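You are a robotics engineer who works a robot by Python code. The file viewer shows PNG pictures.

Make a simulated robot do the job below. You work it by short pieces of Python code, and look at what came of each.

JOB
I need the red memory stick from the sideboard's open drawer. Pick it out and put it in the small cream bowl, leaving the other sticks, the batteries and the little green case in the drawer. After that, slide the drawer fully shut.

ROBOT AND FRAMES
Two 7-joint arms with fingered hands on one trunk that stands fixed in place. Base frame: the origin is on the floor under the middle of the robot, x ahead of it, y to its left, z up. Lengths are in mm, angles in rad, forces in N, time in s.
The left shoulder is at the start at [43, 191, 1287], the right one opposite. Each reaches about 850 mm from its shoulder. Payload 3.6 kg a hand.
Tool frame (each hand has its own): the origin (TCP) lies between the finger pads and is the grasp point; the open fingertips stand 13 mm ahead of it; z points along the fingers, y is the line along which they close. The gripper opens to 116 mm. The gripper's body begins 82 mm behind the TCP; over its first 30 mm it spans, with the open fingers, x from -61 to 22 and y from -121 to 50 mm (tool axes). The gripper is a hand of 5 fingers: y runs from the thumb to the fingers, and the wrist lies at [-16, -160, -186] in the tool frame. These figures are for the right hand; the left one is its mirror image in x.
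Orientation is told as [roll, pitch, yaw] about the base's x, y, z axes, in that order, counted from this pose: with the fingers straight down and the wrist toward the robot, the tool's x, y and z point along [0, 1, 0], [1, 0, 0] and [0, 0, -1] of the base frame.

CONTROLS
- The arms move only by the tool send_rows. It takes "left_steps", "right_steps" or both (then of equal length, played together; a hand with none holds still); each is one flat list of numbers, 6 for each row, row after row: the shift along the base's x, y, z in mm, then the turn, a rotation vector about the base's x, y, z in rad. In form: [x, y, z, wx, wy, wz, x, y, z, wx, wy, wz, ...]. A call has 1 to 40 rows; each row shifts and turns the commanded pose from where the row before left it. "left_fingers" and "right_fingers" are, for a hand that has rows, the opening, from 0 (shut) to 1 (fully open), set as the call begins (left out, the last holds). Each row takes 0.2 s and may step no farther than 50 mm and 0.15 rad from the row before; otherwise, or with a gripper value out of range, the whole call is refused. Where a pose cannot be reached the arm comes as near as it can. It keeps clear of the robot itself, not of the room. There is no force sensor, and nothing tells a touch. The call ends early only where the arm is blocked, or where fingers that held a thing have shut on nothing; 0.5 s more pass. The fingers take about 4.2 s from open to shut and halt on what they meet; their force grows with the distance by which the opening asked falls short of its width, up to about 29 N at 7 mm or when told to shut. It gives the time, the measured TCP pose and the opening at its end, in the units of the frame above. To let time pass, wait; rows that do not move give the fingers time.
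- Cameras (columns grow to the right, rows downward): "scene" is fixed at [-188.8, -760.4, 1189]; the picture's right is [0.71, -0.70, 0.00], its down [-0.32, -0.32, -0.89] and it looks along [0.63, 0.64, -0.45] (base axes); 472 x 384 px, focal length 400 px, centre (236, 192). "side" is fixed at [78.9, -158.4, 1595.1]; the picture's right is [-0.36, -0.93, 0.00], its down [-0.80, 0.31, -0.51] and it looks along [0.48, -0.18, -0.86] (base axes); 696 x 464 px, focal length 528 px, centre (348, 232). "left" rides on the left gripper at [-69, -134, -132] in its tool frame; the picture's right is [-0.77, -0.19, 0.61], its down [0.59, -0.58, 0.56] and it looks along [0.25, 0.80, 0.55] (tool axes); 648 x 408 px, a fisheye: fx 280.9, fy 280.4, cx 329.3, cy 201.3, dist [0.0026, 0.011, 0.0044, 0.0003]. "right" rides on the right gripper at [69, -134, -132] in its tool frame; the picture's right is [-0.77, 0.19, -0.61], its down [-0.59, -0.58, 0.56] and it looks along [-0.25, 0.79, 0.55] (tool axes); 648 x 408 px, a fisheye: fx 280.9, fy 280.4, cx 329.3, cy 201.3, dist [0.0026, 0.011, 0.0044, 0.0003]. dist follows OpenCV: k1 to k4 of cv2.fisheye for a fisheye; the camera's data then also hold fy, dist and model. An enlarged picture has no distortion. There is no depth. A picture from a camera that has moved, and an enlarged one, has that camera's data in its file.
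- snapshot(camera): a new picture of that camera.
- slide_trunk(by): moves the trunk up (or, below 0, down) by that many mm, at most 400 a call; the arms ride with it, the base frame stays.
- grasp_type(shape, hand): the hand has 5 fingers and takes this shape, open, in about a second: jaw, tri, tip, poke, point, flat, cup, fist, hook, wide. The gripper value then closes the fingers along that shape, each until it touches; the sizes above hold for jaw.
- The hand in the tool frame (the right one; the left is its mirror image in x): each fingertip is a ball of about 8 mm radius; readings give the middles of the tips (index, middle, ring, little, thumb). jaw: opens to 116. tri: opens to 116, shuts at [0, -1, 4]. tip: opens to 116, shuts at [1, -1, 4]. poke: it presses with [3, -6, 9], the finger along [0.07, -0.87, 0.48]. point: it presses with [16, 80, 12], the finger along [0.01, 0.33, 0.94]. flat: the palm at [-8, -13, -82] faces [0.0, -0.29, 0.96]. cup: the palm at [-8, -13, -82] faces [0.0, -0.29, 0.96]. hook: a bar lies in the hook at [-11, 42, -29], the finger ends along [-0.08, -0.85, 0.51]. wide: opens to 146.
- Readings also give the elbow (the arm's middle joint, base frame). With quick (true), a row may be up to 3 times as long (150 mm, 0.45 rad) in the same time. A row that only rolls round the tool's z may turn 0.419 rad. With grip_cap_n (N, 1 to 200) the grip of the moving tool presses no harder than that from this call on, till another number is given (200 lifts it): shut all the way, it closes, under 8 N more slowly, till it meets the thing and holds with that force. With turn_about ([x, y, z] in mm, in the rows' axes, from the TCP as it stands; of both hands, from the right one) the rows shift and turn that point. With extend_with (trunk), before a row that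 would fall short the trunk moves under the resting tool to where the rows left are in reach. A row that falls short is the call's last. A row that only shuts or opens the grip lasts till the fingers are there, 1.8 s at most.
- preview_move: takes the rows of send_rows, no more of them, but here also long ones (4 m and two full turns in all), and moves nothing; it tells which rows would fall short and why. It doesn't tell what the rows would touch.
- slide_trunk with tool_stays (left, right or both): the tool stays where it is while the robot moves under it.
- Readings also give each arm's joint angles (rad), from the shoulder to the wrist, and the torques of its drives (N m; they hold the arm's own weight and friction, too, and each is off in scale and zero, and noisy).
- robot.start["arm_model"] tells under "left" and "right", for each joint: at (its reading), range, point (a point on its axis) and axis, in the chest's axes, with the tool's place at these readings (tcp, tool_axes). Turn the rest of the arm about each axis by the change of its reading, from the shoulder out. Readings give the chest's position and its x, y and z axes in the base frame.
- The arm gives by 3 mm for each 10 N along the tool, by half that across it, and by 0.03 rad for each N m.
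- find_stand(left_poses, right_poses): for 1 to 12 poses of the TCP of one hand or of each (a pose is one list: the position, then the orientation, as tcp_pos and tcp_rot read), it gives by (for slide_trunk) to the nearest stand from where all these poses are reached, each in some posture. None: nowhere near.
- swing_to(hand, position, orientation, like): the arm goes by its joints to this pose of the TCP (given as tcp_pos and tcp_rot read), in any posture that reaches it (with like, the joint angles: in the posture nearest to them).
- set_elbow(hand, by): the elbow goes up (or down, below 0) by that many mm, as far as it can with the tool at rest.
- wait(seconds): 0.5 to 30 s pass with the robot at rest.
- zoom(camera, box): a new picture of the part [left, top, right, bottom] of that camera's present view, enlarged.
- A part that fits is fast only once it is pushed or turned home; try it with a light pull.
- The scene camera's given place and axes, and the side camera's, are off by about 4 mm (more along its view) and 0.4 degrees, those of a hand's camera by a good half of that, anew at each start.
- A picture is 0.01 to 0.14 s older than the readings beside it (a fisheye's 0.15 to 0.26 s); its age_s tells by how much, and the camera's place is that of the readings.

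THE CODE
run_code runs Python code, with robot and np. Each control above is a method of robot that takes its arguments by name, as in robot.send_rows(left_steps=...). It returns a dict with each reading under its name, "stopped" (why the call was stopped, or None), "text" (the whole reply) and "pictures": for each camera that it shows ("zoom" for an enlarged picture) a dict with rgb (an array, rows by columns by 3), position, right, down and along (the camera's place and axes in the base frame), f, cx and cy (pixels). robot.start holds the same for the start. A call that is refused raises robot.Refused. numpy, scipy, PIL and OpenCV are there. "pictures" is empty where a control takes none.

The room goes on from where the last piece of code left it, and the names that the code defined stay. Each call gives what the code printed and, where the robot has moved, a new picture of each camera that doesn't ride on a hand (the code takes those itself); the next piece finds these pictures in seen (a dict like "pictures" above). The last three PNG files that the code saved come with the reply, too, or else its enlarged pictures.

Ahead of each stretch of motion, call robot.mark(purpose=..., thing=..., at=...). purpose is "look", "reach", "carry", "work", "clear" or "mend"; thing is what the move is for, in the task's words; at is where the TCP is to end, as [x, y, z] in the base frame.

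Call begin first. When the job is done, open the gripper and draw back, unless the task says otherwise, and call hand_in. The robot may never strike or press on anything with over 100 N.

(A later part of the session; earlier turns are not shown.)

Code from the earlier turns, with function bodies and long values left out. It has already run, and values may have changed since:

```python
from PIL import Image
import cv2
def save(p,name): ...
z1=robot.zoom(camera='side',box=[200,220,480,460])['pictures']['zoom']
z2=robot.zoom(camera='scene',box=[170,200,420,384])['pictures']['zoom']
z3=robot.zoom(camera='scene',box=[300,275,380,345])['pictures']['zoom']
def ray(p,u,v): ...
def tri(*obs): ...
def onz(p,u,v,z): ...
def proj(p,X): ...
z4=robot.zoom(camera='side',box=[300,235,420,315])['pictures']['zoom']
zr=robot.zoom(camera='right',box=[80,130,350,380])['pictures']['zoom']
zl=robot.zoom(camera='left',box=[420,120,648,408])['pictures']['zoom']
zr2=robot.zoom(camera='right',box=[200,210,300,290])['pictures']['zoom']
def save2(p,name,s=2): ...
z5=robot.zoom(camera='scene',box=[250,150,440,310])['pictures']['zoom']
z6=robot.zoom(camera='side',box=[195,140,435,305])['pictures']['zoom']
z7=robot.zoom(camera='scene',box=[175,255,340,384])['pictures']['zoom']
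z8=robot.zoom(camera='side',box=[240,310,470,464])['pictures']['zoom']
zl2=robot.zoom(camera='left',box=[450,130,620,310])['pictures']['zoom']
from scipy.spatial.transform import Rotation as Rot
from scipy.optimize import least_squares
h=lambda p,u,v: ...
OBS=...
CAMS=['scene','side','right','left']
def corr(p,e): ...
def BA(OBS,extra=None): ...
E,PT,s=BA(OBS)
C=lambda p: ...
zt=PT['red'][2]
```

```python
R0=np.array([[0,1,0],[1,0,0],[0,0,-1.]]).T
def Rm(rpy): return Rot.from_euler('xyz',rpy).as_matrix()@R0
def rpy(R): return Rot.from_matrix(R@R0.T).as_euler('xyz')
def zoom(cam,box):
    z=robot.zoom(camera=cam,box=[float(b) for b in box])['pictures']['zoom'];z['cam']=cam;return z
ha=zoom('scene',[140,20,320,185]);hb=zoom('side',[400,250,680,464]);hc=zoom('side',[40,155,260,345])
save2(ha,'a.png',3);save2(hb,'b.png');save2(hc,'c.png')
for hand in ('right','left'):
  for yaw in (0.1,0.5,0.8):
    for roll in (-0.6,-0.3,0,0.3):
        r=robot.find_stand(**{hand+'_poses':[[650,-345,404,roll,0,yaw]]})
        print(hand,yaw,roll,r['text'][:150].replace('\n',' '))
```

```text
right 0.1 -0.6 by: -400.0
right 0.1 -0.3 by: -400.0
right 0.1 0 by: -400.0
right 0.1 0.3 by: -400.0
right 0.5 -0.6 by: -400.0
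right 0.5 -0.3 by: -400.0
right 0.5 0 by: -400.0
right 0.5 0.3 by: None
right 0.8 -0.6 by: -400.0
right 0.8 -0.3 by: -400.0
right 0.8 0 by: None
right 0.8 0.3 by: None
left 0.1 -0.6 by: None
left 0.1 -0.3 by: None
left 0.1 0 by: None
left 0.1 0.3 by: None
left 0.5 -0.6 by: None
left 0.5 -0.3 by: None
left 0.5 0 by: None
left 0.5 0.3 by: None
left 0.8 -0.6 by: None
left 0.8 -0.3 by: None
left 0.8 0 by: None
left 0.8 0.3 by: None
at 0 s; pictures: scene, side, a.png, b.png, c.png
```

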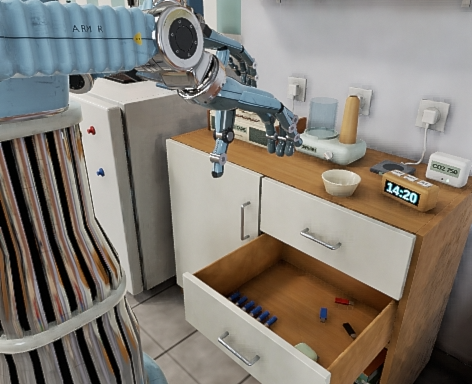

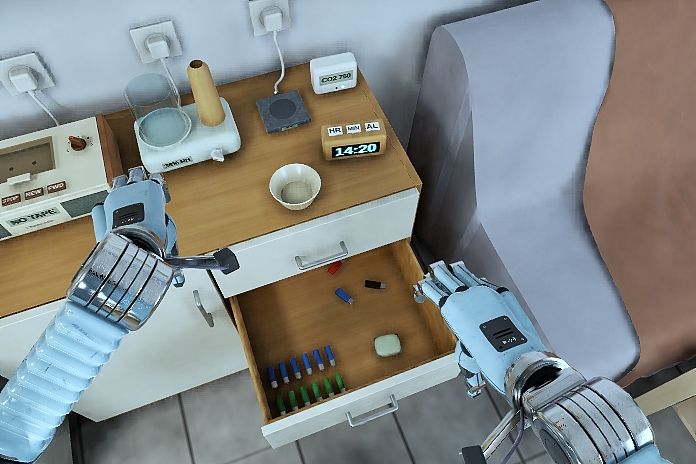

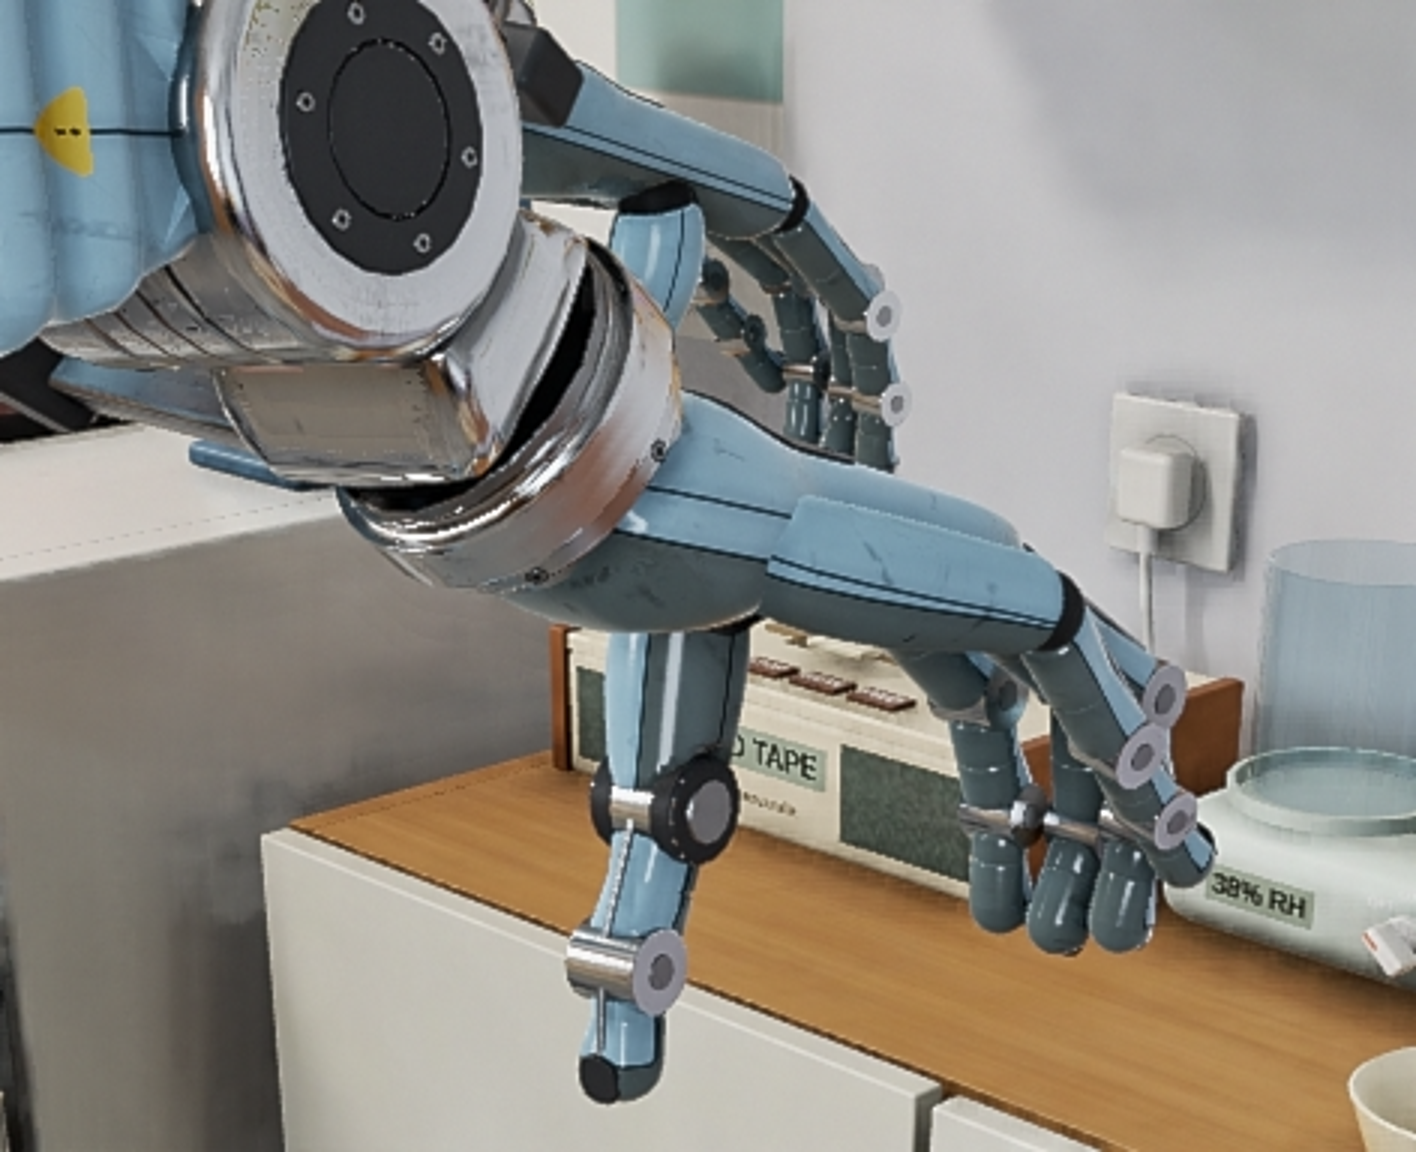

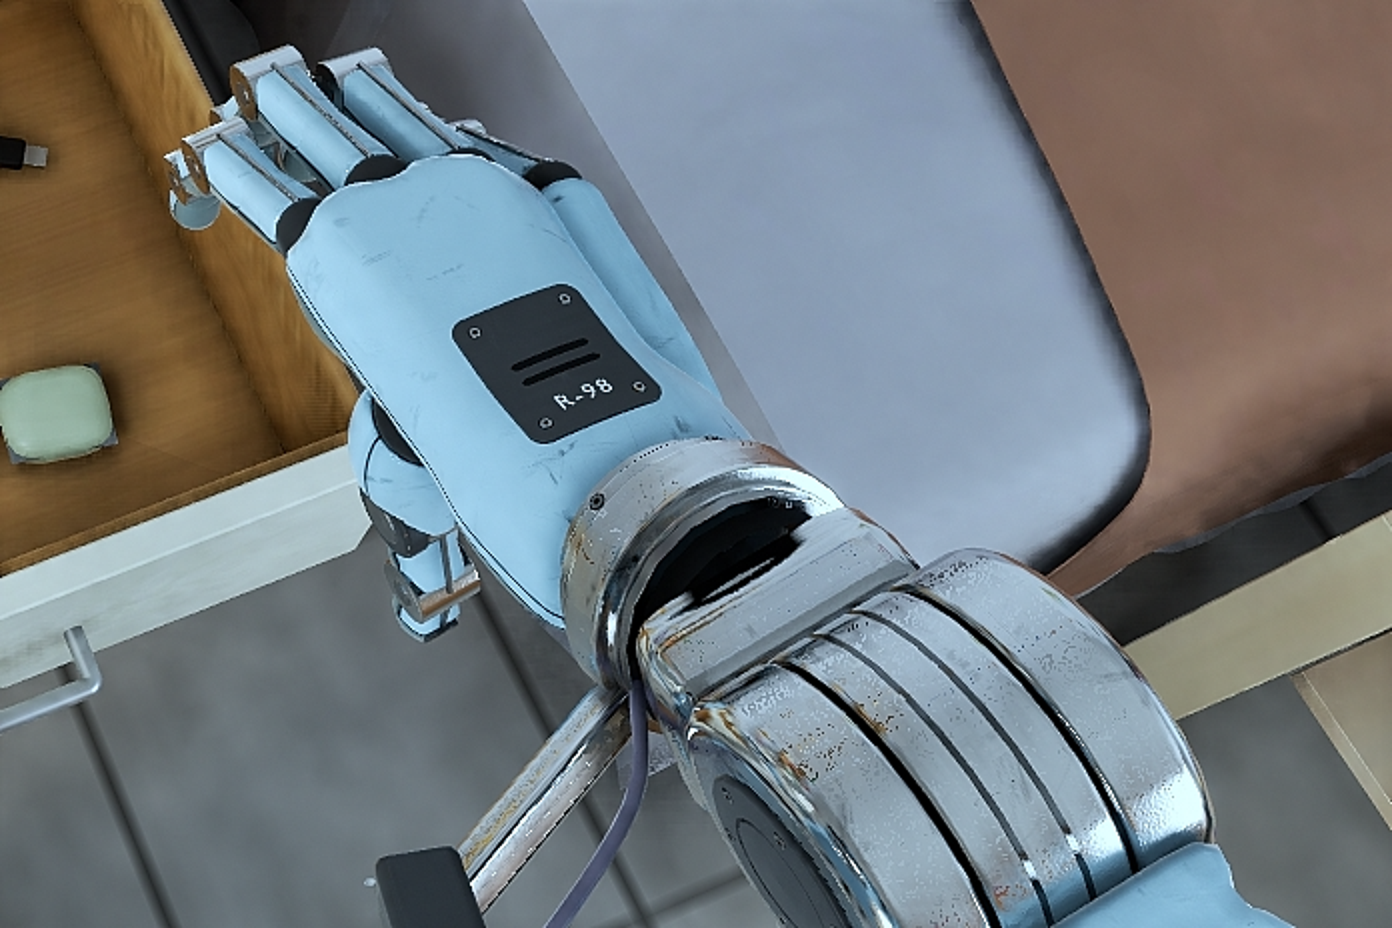

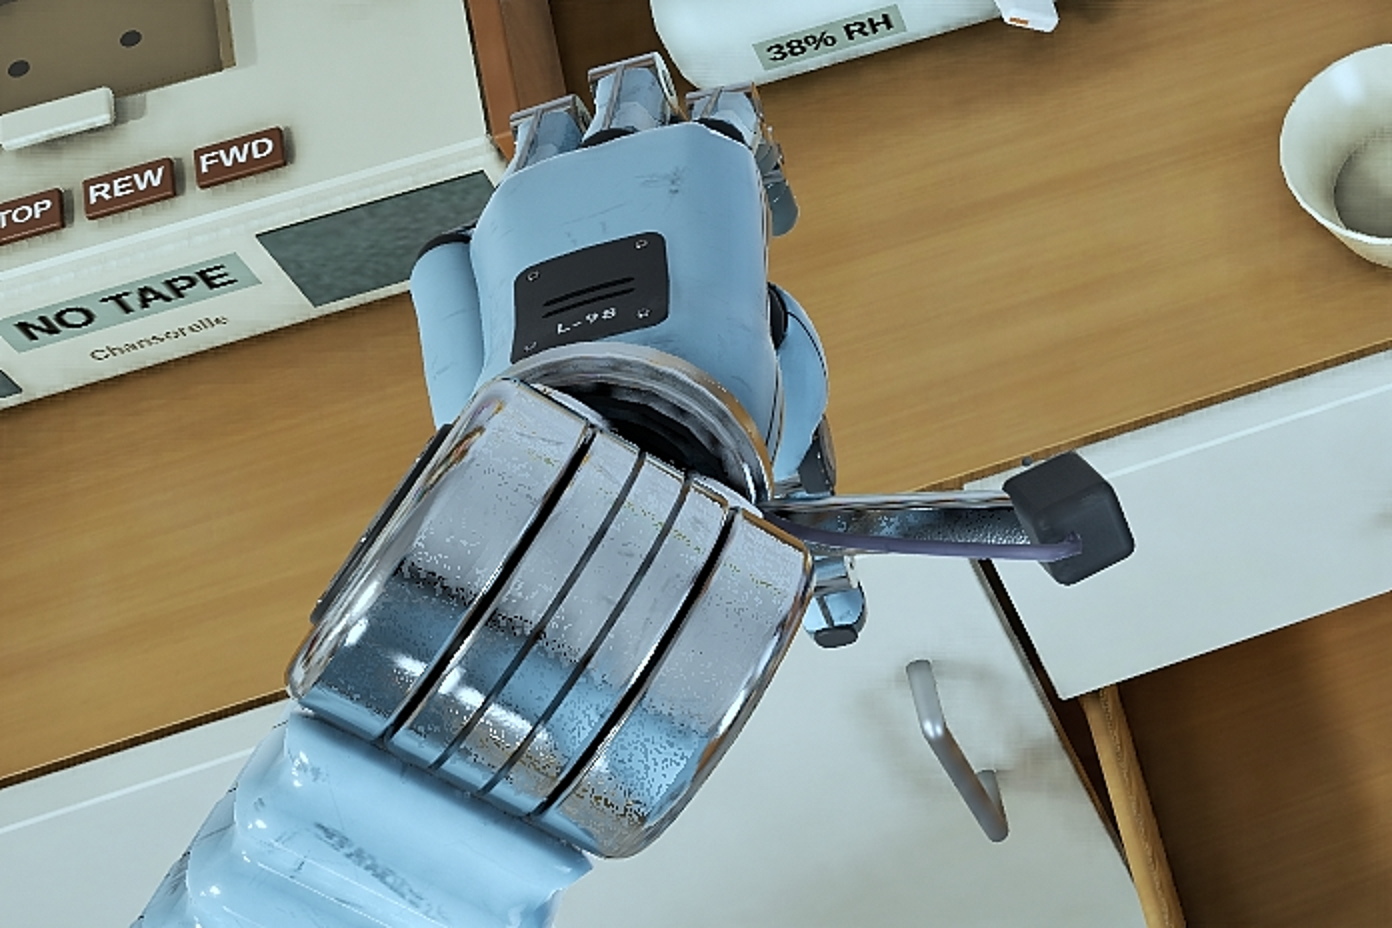

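```python
S=robot.start
PR=np.array(S['right_tcp_pos']);RR=Rm(S['right_tcp_rot']);PL=np.array(S['left_tcp_pos']);RL=Rm(S['left_tcp_rot'])
def intool(p,P,R,mirror=False):
    q=C(p);M=np.diag([-1,1,1.]) if mirror else np.eye(3)
    q['position']=M@R.T@(q['position']-P)
    for k in('right','down','along'): q[k]=M@R.T@q[k]
    return q
ta,tb,tc=intool(ha,PR,RR),intool(hb,PR,RR),intool(hc,PL,RL,True);td=intool(ha,PL,RL,True)
t3=lambda p,u,v:(p,u/3,v/3)
print('plate',[tri(h(tb,*a),h(tc,*b)) for a,b in [((475,332),(641,244)),((565,298),(533,275)),((545,423),(644,313)),((640,386),(530,346))]])
print('thumb tip',tri(t3(ta,622,1066),h(tb,424,612),h(tc,834,620)))
print('index tip',tri(t3(ta,998,905),h(tb,195,205)))
print('index PIP',tri(t3(ta,975,690),h(tb,219,152),h(tc,725,115)))
print('index DIP',tri(t3(ta,995,815),h(tb,196,168)))
print('mid PIP',tri(h(tb,272,78),h(tc,630,88)))
print('ring PIP',tri(t3(ta,1135,693),h(tb,355,80),h(tc,550,130)))
print('index MCP',tri(h(tb,305,232),h(tc,722,148)))
print('little MCP',tri(t3(ta,1050,610),h(tb,550,195),h(tc,450,262)))
print('thumb IP',tri(t3(ta,625,965),h(tb,432,580)))
def onx(p,u,v,x):
    o,d=ray(p,u,v);return (o+d*(x-o[0])/d[0]).round(1)
print('thumb MCP',onx(ta,665/3,805/3,3))
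print('back',[onx(ta,u/3,v/3,-16) for u,v in [(700,392),(800,447),(900,478),(1010,520)]])
ax=np.array([0,.7432,.669]);up=np.array([0,.669,-.7432]);W=np.array([-16,-160,-186.])
th=np.linspace(0,2*np.pi,40)
def ring(c,a,b,r): return c+r*(np.outer(np.cos(th),a)+np.outer(np.sin(th),b))
def over(p,sets,name,s=2):
    im=cv2.resize(p['rgb'],None,fx=s,fy=s,interpolation=cv2.INTER_CUBIC)
    cols=[(255,0,0),(0,255,0),(255,255,0),(255,0,255),(0,255,255)]
    for i,X in enumerate(sets):
        for u,v in proj(p,X): cv2.circle(im,(int(u*s),int(v*s)),2,cols[i%5],-1)
    Image.fromarray(im).save(name)
ex=np.array([1,0,0.])
sets=[ring(W+ax*d,ex,up,33) for d in (55,70,85)]+[np.array(S['right_fingertips'])]
over(ta,sets,'a.png',3);over(tb,sets,'b.png')
```

```text
plate [(array([  -1.7,  -34.7, -120.9]), [0.2, 0.2]), (array([ -25.7,  -34.9, -121.4]), [0.2, 0.2]), (array([  -1.6,  -62.6, -133. ]), [0.2, 0.2]), (array([ -25.9,  -62.8, -133.6]), [0.2, 0.2])]
thumb tip (array([  0.2, -70.3,   5.8]), [1.5, 1.4, 1.5])
index tip (array([ 9.6, 63.5,  6.2]), [0.1, 0.1])
index PIP (array([ 12. ,  55.9, -48.7]), [0.7, 0.7, 1.0])
index DIP (array([ 11.8,  65.2, -16.3]), [1.1, 1.1])
mid PIP (array([-10.4,  70.5, -52.8]), [0.2, 0.2])
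ring PIP (array([-31.1,  60.3, -56.2]), [0.7, 0.4, 1.1])
index MCP (array([ 14.4,  12.8, -88.5]), [0.4, 0.4])
little MCP (array([-51.8,   1. , -88.8]), [1.1, 1.9, 0.9])
thumb IP (array([  2.1, -66.3, -16.3]), [0.5, 0.5])
thumb MCP [  3.  -52.8 -48. ]
back [array([ -16.,  -60., -135.]), array([ -16.,  -33., -121.]), array([ -16. ,   -3.7, -110.7]), array([-16. ,  31.6, -96.5])]
at 0 s; pictures: a.png, b.png
```

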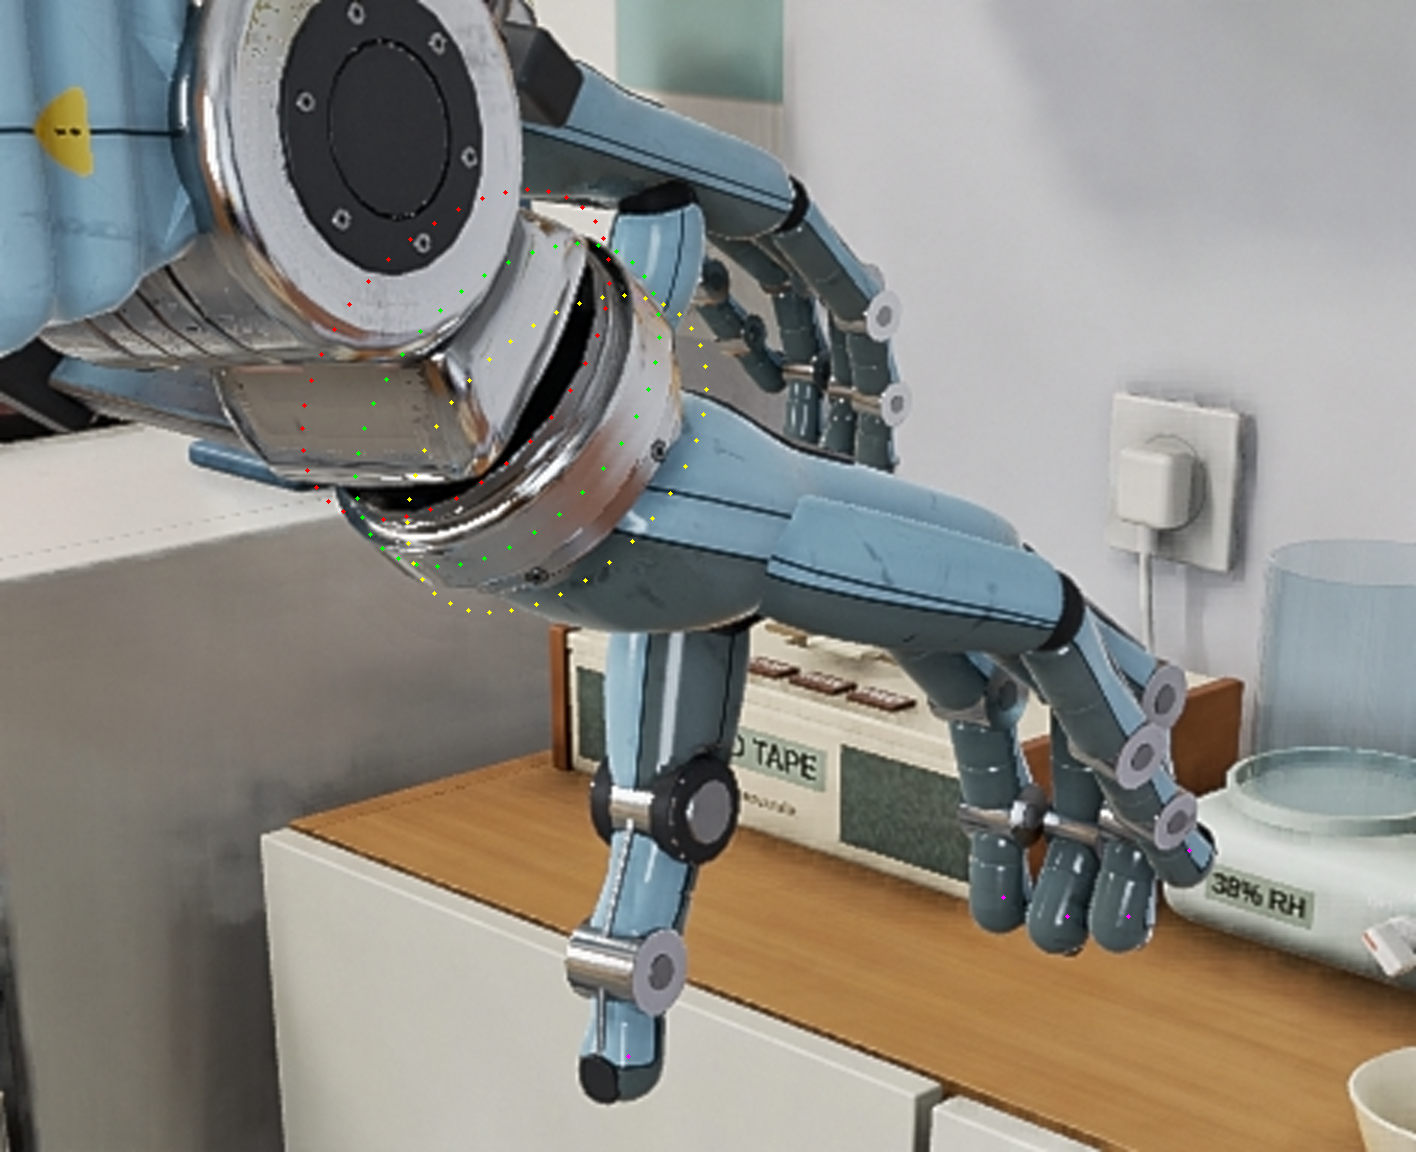

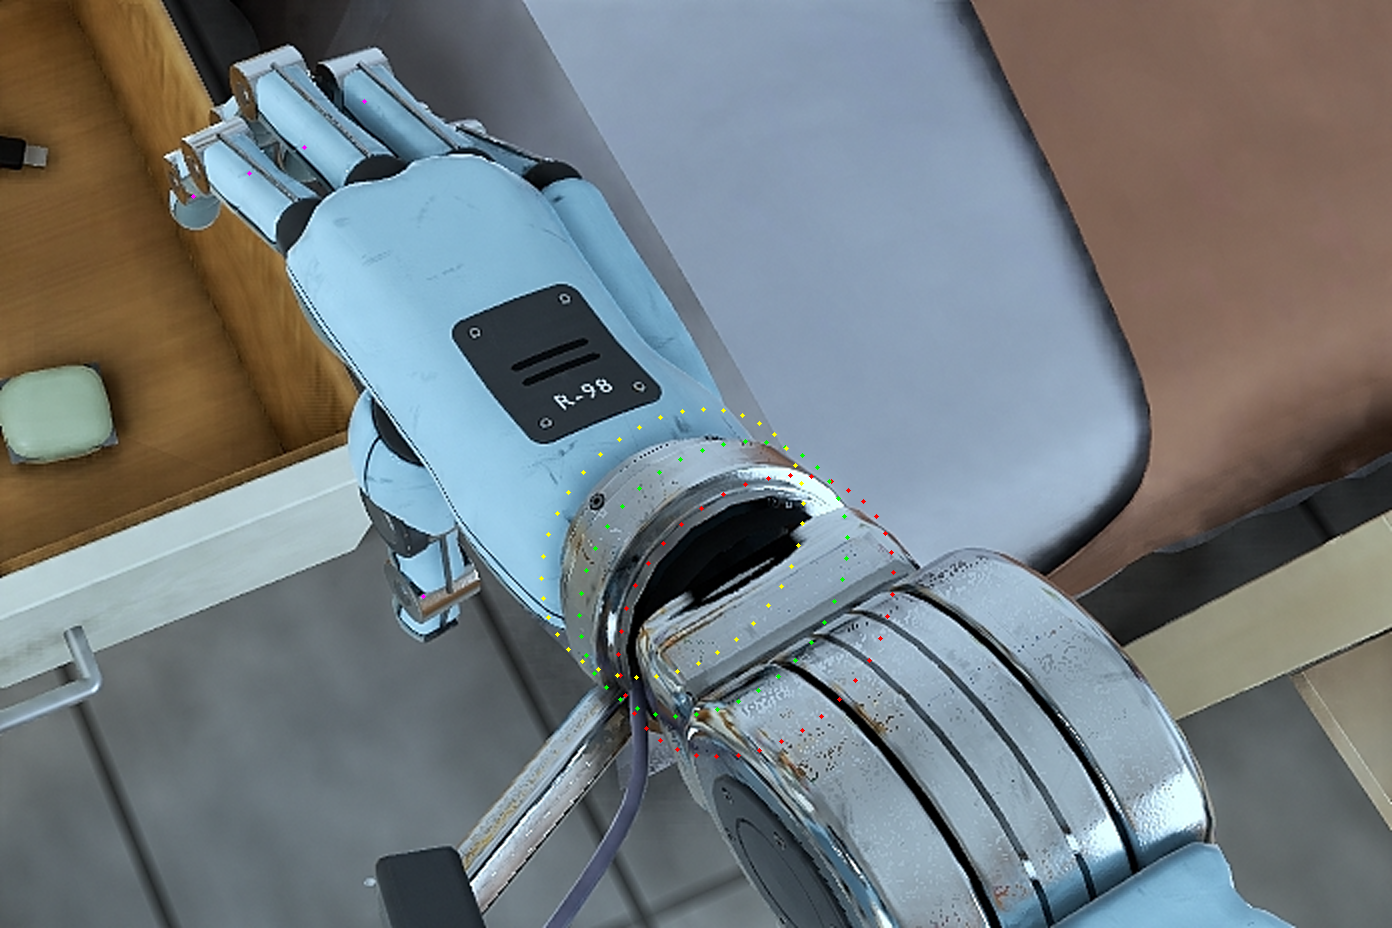

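```python
sc0=S['pictures']['scene'];sc0['cam']='scene';sd0=S['pictures']['side'];sd0['cam']='side'
print('fridge top near corner',tri((C(sc0),121,108),h(C(zl),395,1045)),'bottom',onz(C(zl),717/2,500,30))
print('sideboard left top',tri((C(sc0),167,140),h(C(zl),538,875)))
print('door handle',tri((C(z2),137,46),h(C(zr),632,131)),tri((C(z2),137,110),h(C(zr),600,240)))
def ony(p,u,v,y):
    o,d=ray(p,u,v);return (o+d*(y-o[1])/d[1]).round(1)
print('wall top front left outer',tri(h(C(z7),100,141),h(C(z8),157,693),h(C(zr),336,494)))
print('right wall top',[ony(C(zr),1130/2,535/2,y) for y in(-510,-512)],[ony(C(zl2),1296/2,572/2,y) for y in(-510,-512)])
print('base edge',[onz(C(zr),u/2,v/2,150) for u,v in [(0,750),(130,830),(215,1000)]],[onz(C(zl),u/2,v/2,150) for u,v in [(920,1200),(990,1083),(1150,1130)]])
# hand model as spheres (x,y,z,r) in the tool frame
def cap(a,b,r,n=6): return [np.r_[np.array(a)*(1-t)+np.array(b)*t,r] for t in np.linspace(0,1,n)]
def handmodel(w):
    g=w/2+8;M={}
    M['index']=cap([1,g,4],[5,g+17,-11],8)+cap([5,g+17,-11],[9,33+.38*g,-40],9)+cap([9,33+.38*g,-40],[14,12,-84],10)
    M['thumb']=cap([1,-g,4],[2,-g-11,-15],8.5)+cap([2,-g-11,-15],[3,-30-.35*g,-46],10)+cap([3,-30-.35*g,-46],[5,-45,-95],14)
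    M['others']=sum([cap([x,y,-86],[x,y-2,-34],10)+cap([x,y-2,-34],[x,y-35,-26],10) for x,y in [(-10,20),(-31,14),(-51,3)]],[])
    M['back']=sum([cap([x,18,-101+dz+13],[x,-35,-121+dz+13],12,8)+cap([x,-35,-121+dz+13],[x2,-90,-144+dz+13],12,8) for x,x2,dz in [(11,3,4),(-2,-5,0),(-14,-14,-1),(-26,-24,0),(-36,-34,4)]],[])+cap([-50,2,-88],[-46,-55,-110],12,8)
    M['flange']=[np.r_[p,2] for d in (64,70,77) for p in ring(W+ax*d,ex,up,32)]
    M['wrist']=[np.r_[W,62]]
    M['cam']=[np.array([69,-138,-136,22.])]+cap([10,-115,-135],[69,-138,-136],10)
    return {k:np.array(v) for k,v in M.items()}
FZ=391
BOX={'upper':([596,-530,540],[950,400,720]),'divider':([614,-530,531],[950,-70,545]),'uhandle':([563,-350,613],[596,-241,625]),'back':([695,-512,380],[707,-80,530]),
'wallR':([314,-512,380],[707,-500,530]),'wallL':([314,-92,380],[707,-80,530]),'front':([296,-515,382],[325,-76,538]),
'blue':([542,-360,FZ],[594,-319,FZ+8.5]),'black':([552,-448,FZ],[590,-395,FZ+8.5]),'case':([380,-420,FZ],[440,-340,FZ+28]),'batt':([325,-250,FZ],[460,-95,FZ+15])}
def clear(P,R,w,top=4,BOX=BOX):
    out=[]
    for k,m in handmodel(w).items():
        X=m[:,:3]@R.T+P
        for b,(lo,hi) in BOX.items():
            q=np.maximum(np.array(lo)-X,X-np.array(hi));d=np.linalg.norm(np.maximum(q,0),axis=1)+np.minimum(q.max(1),0)-m[:,3]
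            out.append((round(float(d.min()),1),k,b))
    return sorted(out)[:top]
for yaw in (.3,.5):
  for roll in (0,-.3,-.45,-.6,-.75):
    print(yaw,roll,clear(np.array([651,-346,FZ+12.5]),Rm([roll,0,yaw]),32))
print(robot.preview_move(left_steps=[-200,330,40,0,0,0])['text'])
print(robot.preview_move(right_steps=[240,50,50,0,0,0])['text'])
print(robot.find_stand(right_poses=[[651,-346,403,-.55,0,.5],[500,-310,600,-.55,0,.5],[500,-310,450,-.55,0,.5],[672,-281,745,0,0,.3]])['text'])
```

```text
fridge top near corner (array([425.4, 377.8, 870.9]), [7.6, 7.6]) bottom [429.3 483.6  30. ]
sideboard left top (array([590.5, 377.7, 719.9]), [2.6, 2.6])
door handle (array([559.6, -33.1, 624.3]), [1.2, 1.2]) (array([566.5, -29.3, 500.7]), [0.1, 0.1])
wall top front left outer (array([318.6, -84.8, 529.4]), [2.6, 2.4, 0.3])
right wall top [array([ 604.2, -510. ,  517.3]), array([ 608.8, -512. ,  512.1])] [array([ 518.8, -510. ,  525.1]), array([ 519.6, -512. ,  522. ])]
base edge [array([237.8,  39.5, 150. ]), array([226.6, -51.2, 150. ]), array([ 169.5, -166.5,  150. ])] [array([170.4, 160.3, 150. ]), array([246.9, -20.1, 150. ]), array([ 192. , -160.7,  150. ])]
0.3 0 [(-3.6, 'index', 'back'), (1.5, 'back', 'divider'), (2.9, 'back', 'upper'), (4.2, 'back', 'back')]
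0.3 -0.3 [(-1.8, 'index', 'back'), (0.3, 'back', 'divider'), (4.8, 'back', 'upper'), (12.0, 'back', 'back')]
0.3 -0.45 [(-1.4, 'index', 'back'), (1.6, 'back', 'divider'), (5.4, 'back', 'upper'), (16.0, 'back', 'back')]
0.3 -0.6 [(-1.1, 'index', 'back'), (4.3, 'back', 'divider'), (8.3, 'back', 'upper'), (15.6, 'thumb', 'blue')]
0.3 -0.75 [(-0.9, 'index', 'back'), (9.5, 'back', 'divider'), (14.3, 'thumb', 'blue'), (14.5, 'back', 'upper')]
0.5 0 [(-2.1, 'back', 'divider'), (-1.7, 'back', 'upper'), (-1.1, 'back', 'back'), (1.3, 'flange', 'upper')]
0.5 -0.3 [(-1.5, 'back', 'divider'), (2.8, 'back', 'upper'), (2.9, 'index', 'back'), (11.6, 'back', 'back')]
0.5 -0.45 [(0.7, 'back', 'divider'), (3.5, 'index', 'back'), (5.4, 'back', 'upper'), (17.2, 'others', 'back')]
0.5 -0.6 [(4.0, 'index', 'back'), (4.6, 'back', 'divider'), (8.3, 'back', 'upper'), (16.3, 'thumb', 'blue')]
0.5 -0.75 [(4.4, 'index', 'back'), (10.2, 'back', 'divider'), (14.8, 'thumb', 'blue'), (15.0, 'back', 'upper')]
left hand would fall short: row 1 (row 1: joint 4 at its end (1 is at the shoulder); short by 206.0 mm and 0.0 rad; the last pose is in reach with the trunk moved by 100.0 mm; with extend_with the robot looks for a place from which the rows are in reach)
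left fingertips at the last pose, as now bent (base frame): [[361.0, 260.0, 1020.0], [361.0, 279.0, 1020.0], [361.0, 297.0, 1025.0], [361.0, 313.0, 1045.0], [228.0, 269.0, 1021.0]]
every row is in reach
right fingertips at the last pose, as now bent (base frame): [[546.0, -300.0, 1002.0], [546.0, -319.0, 1002.0], [546.0, -337.0, 1007.0], [546.0, -353.0, 1027.0], [413.0, -309.0, 1003.0]]
by: -400.0
at 0 s; pictures: scene, side
```

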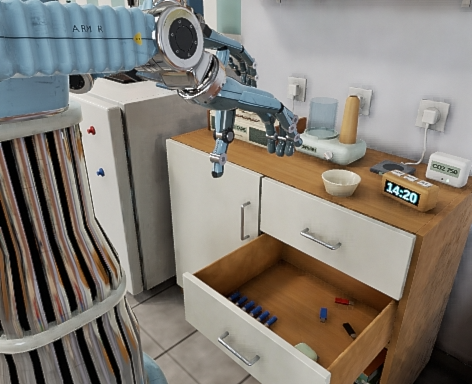

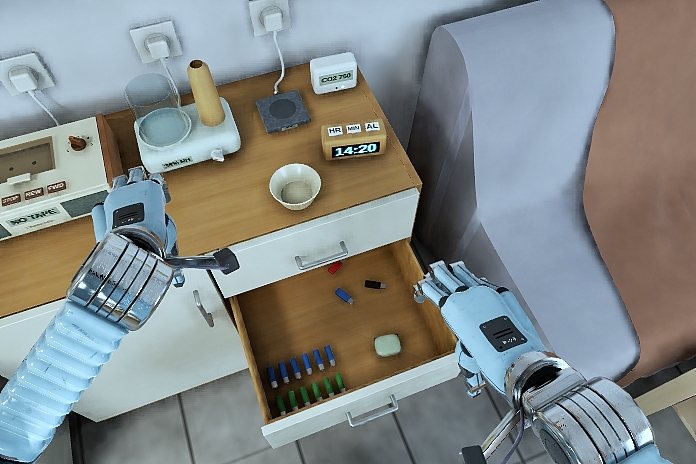

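```python
from scipy.interpolate import PchipInterpolator
ST=dict(robot.start)
def upd(r,show=('right',)):
    ST.update({k:v for k,v in r.items() if k!='pictures'})
    print('t',r.get('time_s'),'stopped',r['stopped'])
    for hd in show:
        for k in ('tcp_pos','tcp_rot','grip_width','fingertips','joint angles','joint torques','elbow'): print(' ',hd,k,ST[hd+'_'+k])
    print('  chest',ST['chest position'],ST['chest axes'][0],ST['trunk travel left (down, up)'])
    return r
def pose(hd): return np.array(ST[hd+'_tcp_pos'],float),Rm(ST[hd+'_tcp_rot'])
def path(hd,wps,n,start=None):
    P,R=start or pose(hd)
    K=[np.r_[P,0,0,0]]+[np.r_[p,Rot.from_matrix((Rm(o) if np.shape(o)==(3,) else o)@R.T).as_rotvec()] for p,o in wps]
    K=np.array(K,float);d=np.diff(K,axis=0)
    s=np.r_[0,np.cumsum(np.hypot(np.linalg.norm(d[:,:3],axis=1),200*np.linalg.norm(d[:,3:],axis=1))+1e-6)];s/=s[-1]
    t=np.linspace(0,1,n+1);u=.25*t+.75*(1-np.cos(np.pi*t))/2
    Q=PchipInterpolator(s,K)(u)
    return [(q[:3],Rot.from_rotvec(q[3:]).as_matrix()@R) for q in Q]
def rows(pp):
    o=[np.r_[b[0]-a[0],Rot.from_matrix(b[1]@a[1].T).as_rotvec()] for a,b in zip(pp,pp[1:])]
    o=np.array(o);assert np.linalg.norm(o[:,:3],axis=1).max()<50 and np.linalg.norm(o[:,3:],axis=1).max()<.15
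    return [float(x) for x in o.ravel()]
GO=[-.7,0,.55]
pl=path('left',[([420,70,930],[0,0,-.35])],14);pr=path('right',[([480,-305,975],GO)],14)
print(robot.preview_move(left_steps=rows(pl),right_steps=rows(pr))['text'])
print(robot.find_stand(right_poses=[[651,-346,403]+GO,[480,-305,575]+GO,[560,-305,430]+GO],left_poses=[[420,70,530,0,0,-.35]]*3)['text'])
for p in ([480,-305,575],[520,-305,470],[560,-305,430],[600,-305,418],[632,-318,408],[650,-345,403.5]): print(p,clear(np.array(p),Rm(GO),34))
```

```text
every row is in reach
left fingertips at the last pose, as now bent (base frame): [[479.0, 40.0, 925.0], [485.0, 58.0, 925.0], [492.0, 75.0, 930.0], [497.0, 90.0, 950.0], [357.0, 94.0, 926.0]]
right fingertips at the last pose, as now bent (base frame): [[533.0, -267.0, 965.0], [541.0, -279.0, 978.0], [546.0, -288.0, 993.0], [546.0, -288.0, 1019.0], [423.0, -342.0, 972.0]]
by: None
[480, -305, 575] [(53.2, 'index', 'uhandle'), (61.8, 'others', 'uhandle'), (74.8, 'cam', 'front'), (76.9, 'index', 'upper')]
[520, -305, 470] [(-18.0, 'cam', 'front'), (22.6, 'wrist', 'front'), (45.7, 'flange', 'front'), (55.0, 'back', 'uhandle')]
[560, -305, 430] [(-0.5, 'wrist', 'front'), (18.4, 'thumb', 'blue'), (22.0, 'cam', 'front'), (29.0, 'index', 'blue')]
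[600, -305, 418] [(6.3, 'thumb', 'blue'), (10.8, 'back', 'upper'), (13.5, 'others', 'upper'), (13.8, 'back', 'divider')]
[632, -318, 408] [(6.7, 'thumb', 'blue'), (8.4, 'back', 'divider'), (12.8, 'back', 'upper'), (14.4, 'others', 'divider')]
[650, -345, 403.5] [(5.9, 'index', 'back'), (8.4, 'back', 'divider'), (13.0, 'back', 'upper'), (14.1, 'thumb', 'blue')]
at 0 s; pictures: scene, side
```

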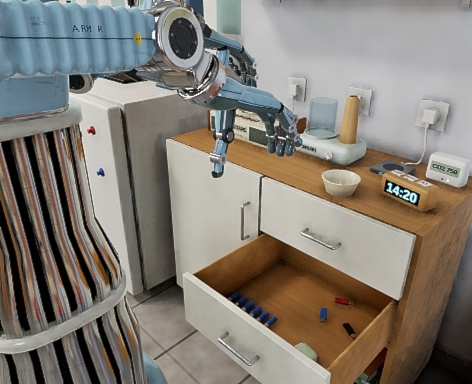

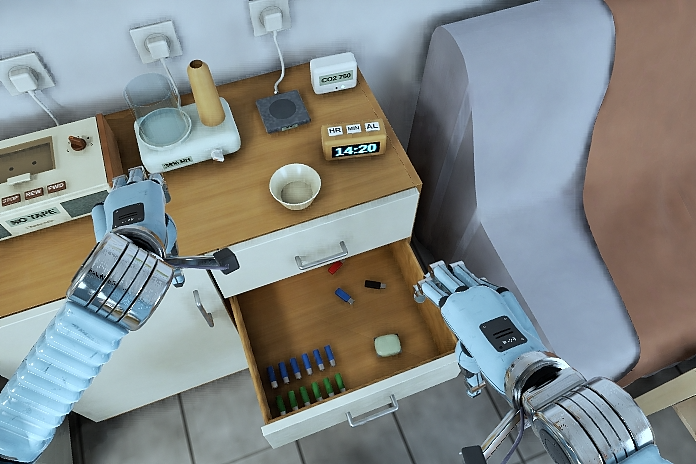

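```python
G=[651,-346,403]+GO
fs=lambda **k: robot.find_stand(**k)['by']
for p in ([651,-346,403],[632,-318,408],[600,-305,418],[560,-305,450],[530,-320,500],[480,-305,575]): print(p,fs(right_poses=[p+GO]),fs(right_poses=[p+GO,G]))
for p in ([420,70,530,0,0,-.35],[420,130,500,0,0,-.35],[420,70,450,0,0,-.35],[480,70,530,0,0,-.35],[495,-62,985,0,0,0]): print('L',p,fs(left_poses=[p]),fs(left_poses=[p],right_poses=[G]))
for z in (500,450,420,380,350,320,290): print(z,fs(right_poses=[[651,-346,z]+GO]))
for x in (680,710,740,770,800): print(x,fs(right_poses=[[x,-346,403]+GO]))
```

```text
[651, -346, 403] -400.0 -400.0
[632, -318, 408] -400.0 -400.0
[600, -305, 418] -400.0 -400.0
[560, -305, 450] -300.0 -400.0
[530, -320, 500] -300.0 -400.0
[480, -305, 575] -200.0 -400.0
L [420, 70, 530, 0, 0, -0.35] -200.0 None
L [420, 130, 500, 0, 0, -0.35] -200.0 None
L [420, 70, 450, 0, 0, -0.35] -200.0 -400.0
L [480, 70, 530, 0, 0, -0.35] -200.0 -400.0
L [495, -62, 985, 0, 0, 0] 0.0 -400.0
500 -400.0
450 -400.0
420 -400.0
380 -400.0
350 -400.0
320 -400.0
290 -400.0
680 -400.0
710 -400.0
740 -400.0
770 -400.0
800 None
at 0 s; pictures: scene, side
```

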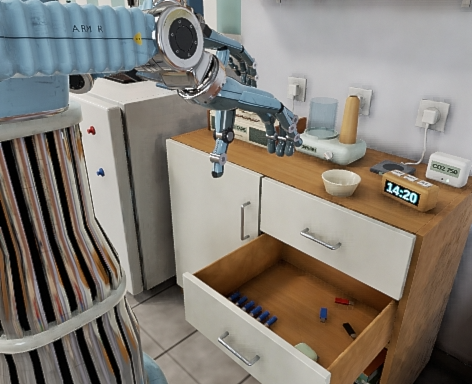

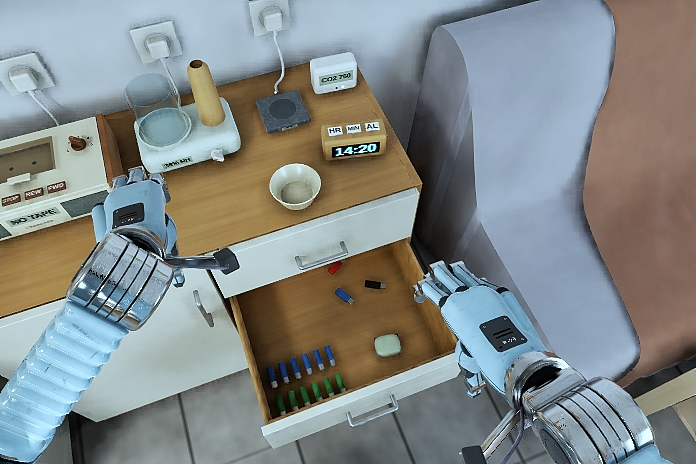

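```python
robot.mark(purpose='reach',thing='red memory stick',at=[490,-310,735])
upd(robot.grasp_type(shape='tip',hand='right'))
pl=path('left',[([455,85,890],[0,0,-.35])],14);pr=path('right',[([490,-310,965],GO)],14)
r=upd(robot.send_rows(left_steps=rows(pl),right_steps=rows(pr),right_fingers=0.29),('left','right'))
if not r['stopped']: r=upd(robot.slide_trunk(by=-230),('left','right'));print(r['text'][:200])
def snap(cam):
    p=robot.snapshot(camera=cam)['pictures'][cam];p['cam']=cam;return p
save(snap('right'),'a.png');save(snap('left'),'b.png')
```

```text
t 0.9 stopped None
  right tcp_pos [240.8, -359.6, 957.2]
  right tcp_rot [-0.003, 0.0, 0.0]
  right grip_width 106.3
  right fingertips [[0.0, 65.5, 4.1], [-9.5, -19.6, -38.3], [-25.5, -26.5, -48.4], [-37.4, -28.4, -51.8], [0.6, -66.7, 3.7]]
  right joint angles [-1.004, 0.754, 0.459, 2.496, 0.791, -0.663, 0.171]
  right joint torques [-4.01, 4.58, 4.58, 4.56, -0.12, 1.36, 0.0]
  right elbow [-206.3, -380.0, 1183.5]
  chest [11.6, 0.4, 1284.0] [0.9993, 0.0001, -0.0387] [-477.0, 285.0]
t 4.4 stopped None
  left tcp_pos [454.8, 86.2, 890.0]
  left tcp_rot [0.001, 0.0, -0.349]
  left grip_width 115.9
  left fingertips [[-9.5, 65.8, 4.7], [10.9, 65.5, 5.2], [27.6, 65.9, 0.3], [44.0, 66.1, -19.4], [-0.3, -67.1, 4.6]]
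  left joint angles [0.267, 0.723, -0.691, 2.122, 0.199, -1.056, 0.695]
  left joint torques [9.62, 3.74, 5.94, 5.59, -0.76, 1.09, 0.06]
  left elbow [125.6, 381.0, 1048.7]
  right tcp_pos [487.5, -310.1, 963.7]
  right tcp_rot [-0.698, -0.001, 0.551]
  right grip_width 36.2
  right fingertips [[-0.3, 25.9, 4.3], [-10.9, -19.7, -40.7], [-25.2, -27.3, -50.4], [-36.6, -28.3, -59.3], [0.7, -27.3, 4.3]]
  right joint angles [-0.045, 0.911, -0.176, 2.178, 0.274, -0.878, -0.129]
  right joint torques [6.46, 7.92, 5.68, 5.47, -0.64, 1.17, 0.14]
  right elbow [41.1, -436.7, 1085.1]
  chest [11.6, 0.6, 1284.2] [0.9993, 0.0, -0.0386] [-477.0, 285.0]
t 7.7 stopped None
  left tcp_pos [455.1, 85.9, 661.8]
  left tcp_rot [-0.001, -0.002, -0.352]
  left grip_width 115.9
  left fingertips [[-9.5, 65.8, 4.7], [10.9, 65.5, 5.2], [27.6, 65.9, 0.3], [44.0, 66.1, -19.4], [-0.3, -67.1, 4.6]]
  left joint angles [0.162, 0.567, -0.478, 2.285, 0.126, -1.141, 0.463]
  left joint torques [5.52, 2.31, 3.69, 6.32, -0.57, 1.4, -0.01]
  left elbow [103.8, 345.0, 777.0]
  right tcp_pos [489.6, -309.1, 735.9]
  right tcp_rot [-0.698, -0.001, 0.551]
  right grip_width 36.2
  right fingertips [[-0.3, 25.9, 4.3], [-10.9, -19.7, -40.7], [-25.2, -27.3, -50.4], [-36.6, -28.3, -59.3], [0.7, -27.3, 4.3]]
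  right joint angles [-0.103, 0.942, -0.042, 2.334, 0.222, -0.864, -0.072]
  right joint torques [3.9, 6.88, 5.19, 4.89, -0.77, 1.16, 0.08]
  right elbow [45.7, -446.6, 869.4]
  chest [64.7, 1.0, 1055.0] [0.9764, 0.0, -0.216] [-247.0, 515.0]
time_s: 7.7
left_tcp_pos: [455.1, 85.9, 661.8]
left_tcp_rot: [-0.001, -0.002, -0.352]
left_grip_width: 115.9
left_shape: jaw
left_fingertips: [[-9.5, 65.8, 4.7], [10.9, 65.5, 5.2], [27.6, 65.9, 0.3],
at 8 s; pictures: scene, side, a.png, b.png
```

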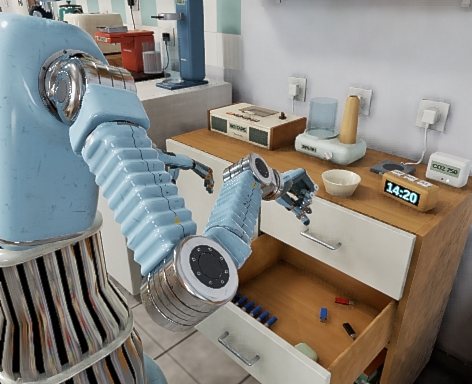

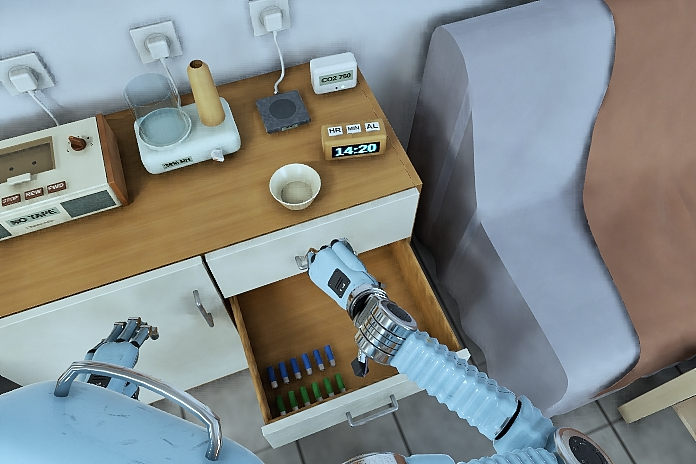

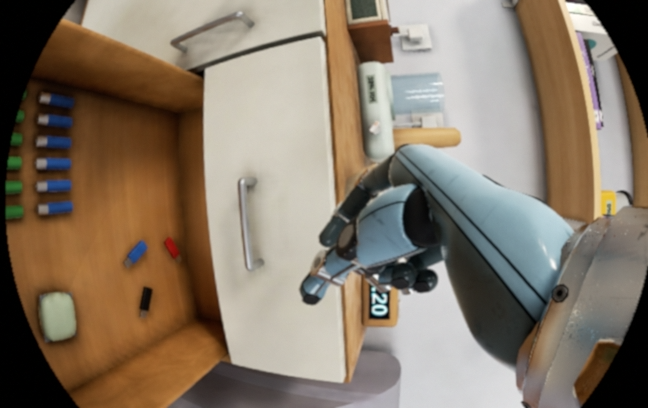

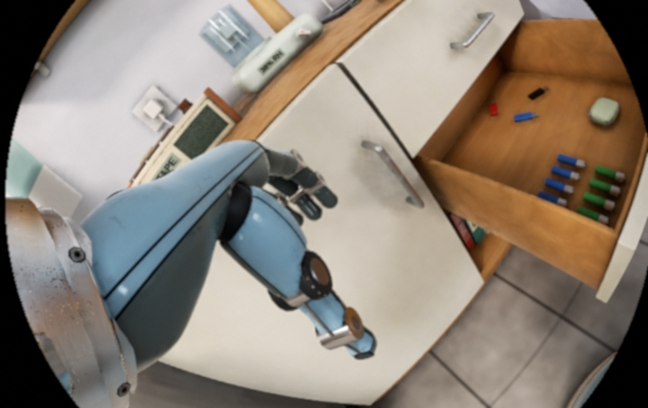

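```python
P1,R1=pose('right')
y1=zoom('right',[100,160,280,340]);y2=zoom('left',[430,0,580,140]);y3=zoom('scene',[250,150,335,235])
save2(y1,'a.png');save2(y2,'b.png')
M=handmodel(36.2)
over(intool(y3,P1,R1),[M['index'][:,:3],M['thumb'][:,:3],M['others'][:,:3],np.array(ST['right_fingertips'])],'c.png',3)
```

```text
at 8 s; pictures: a.png, b.png, c.png
```

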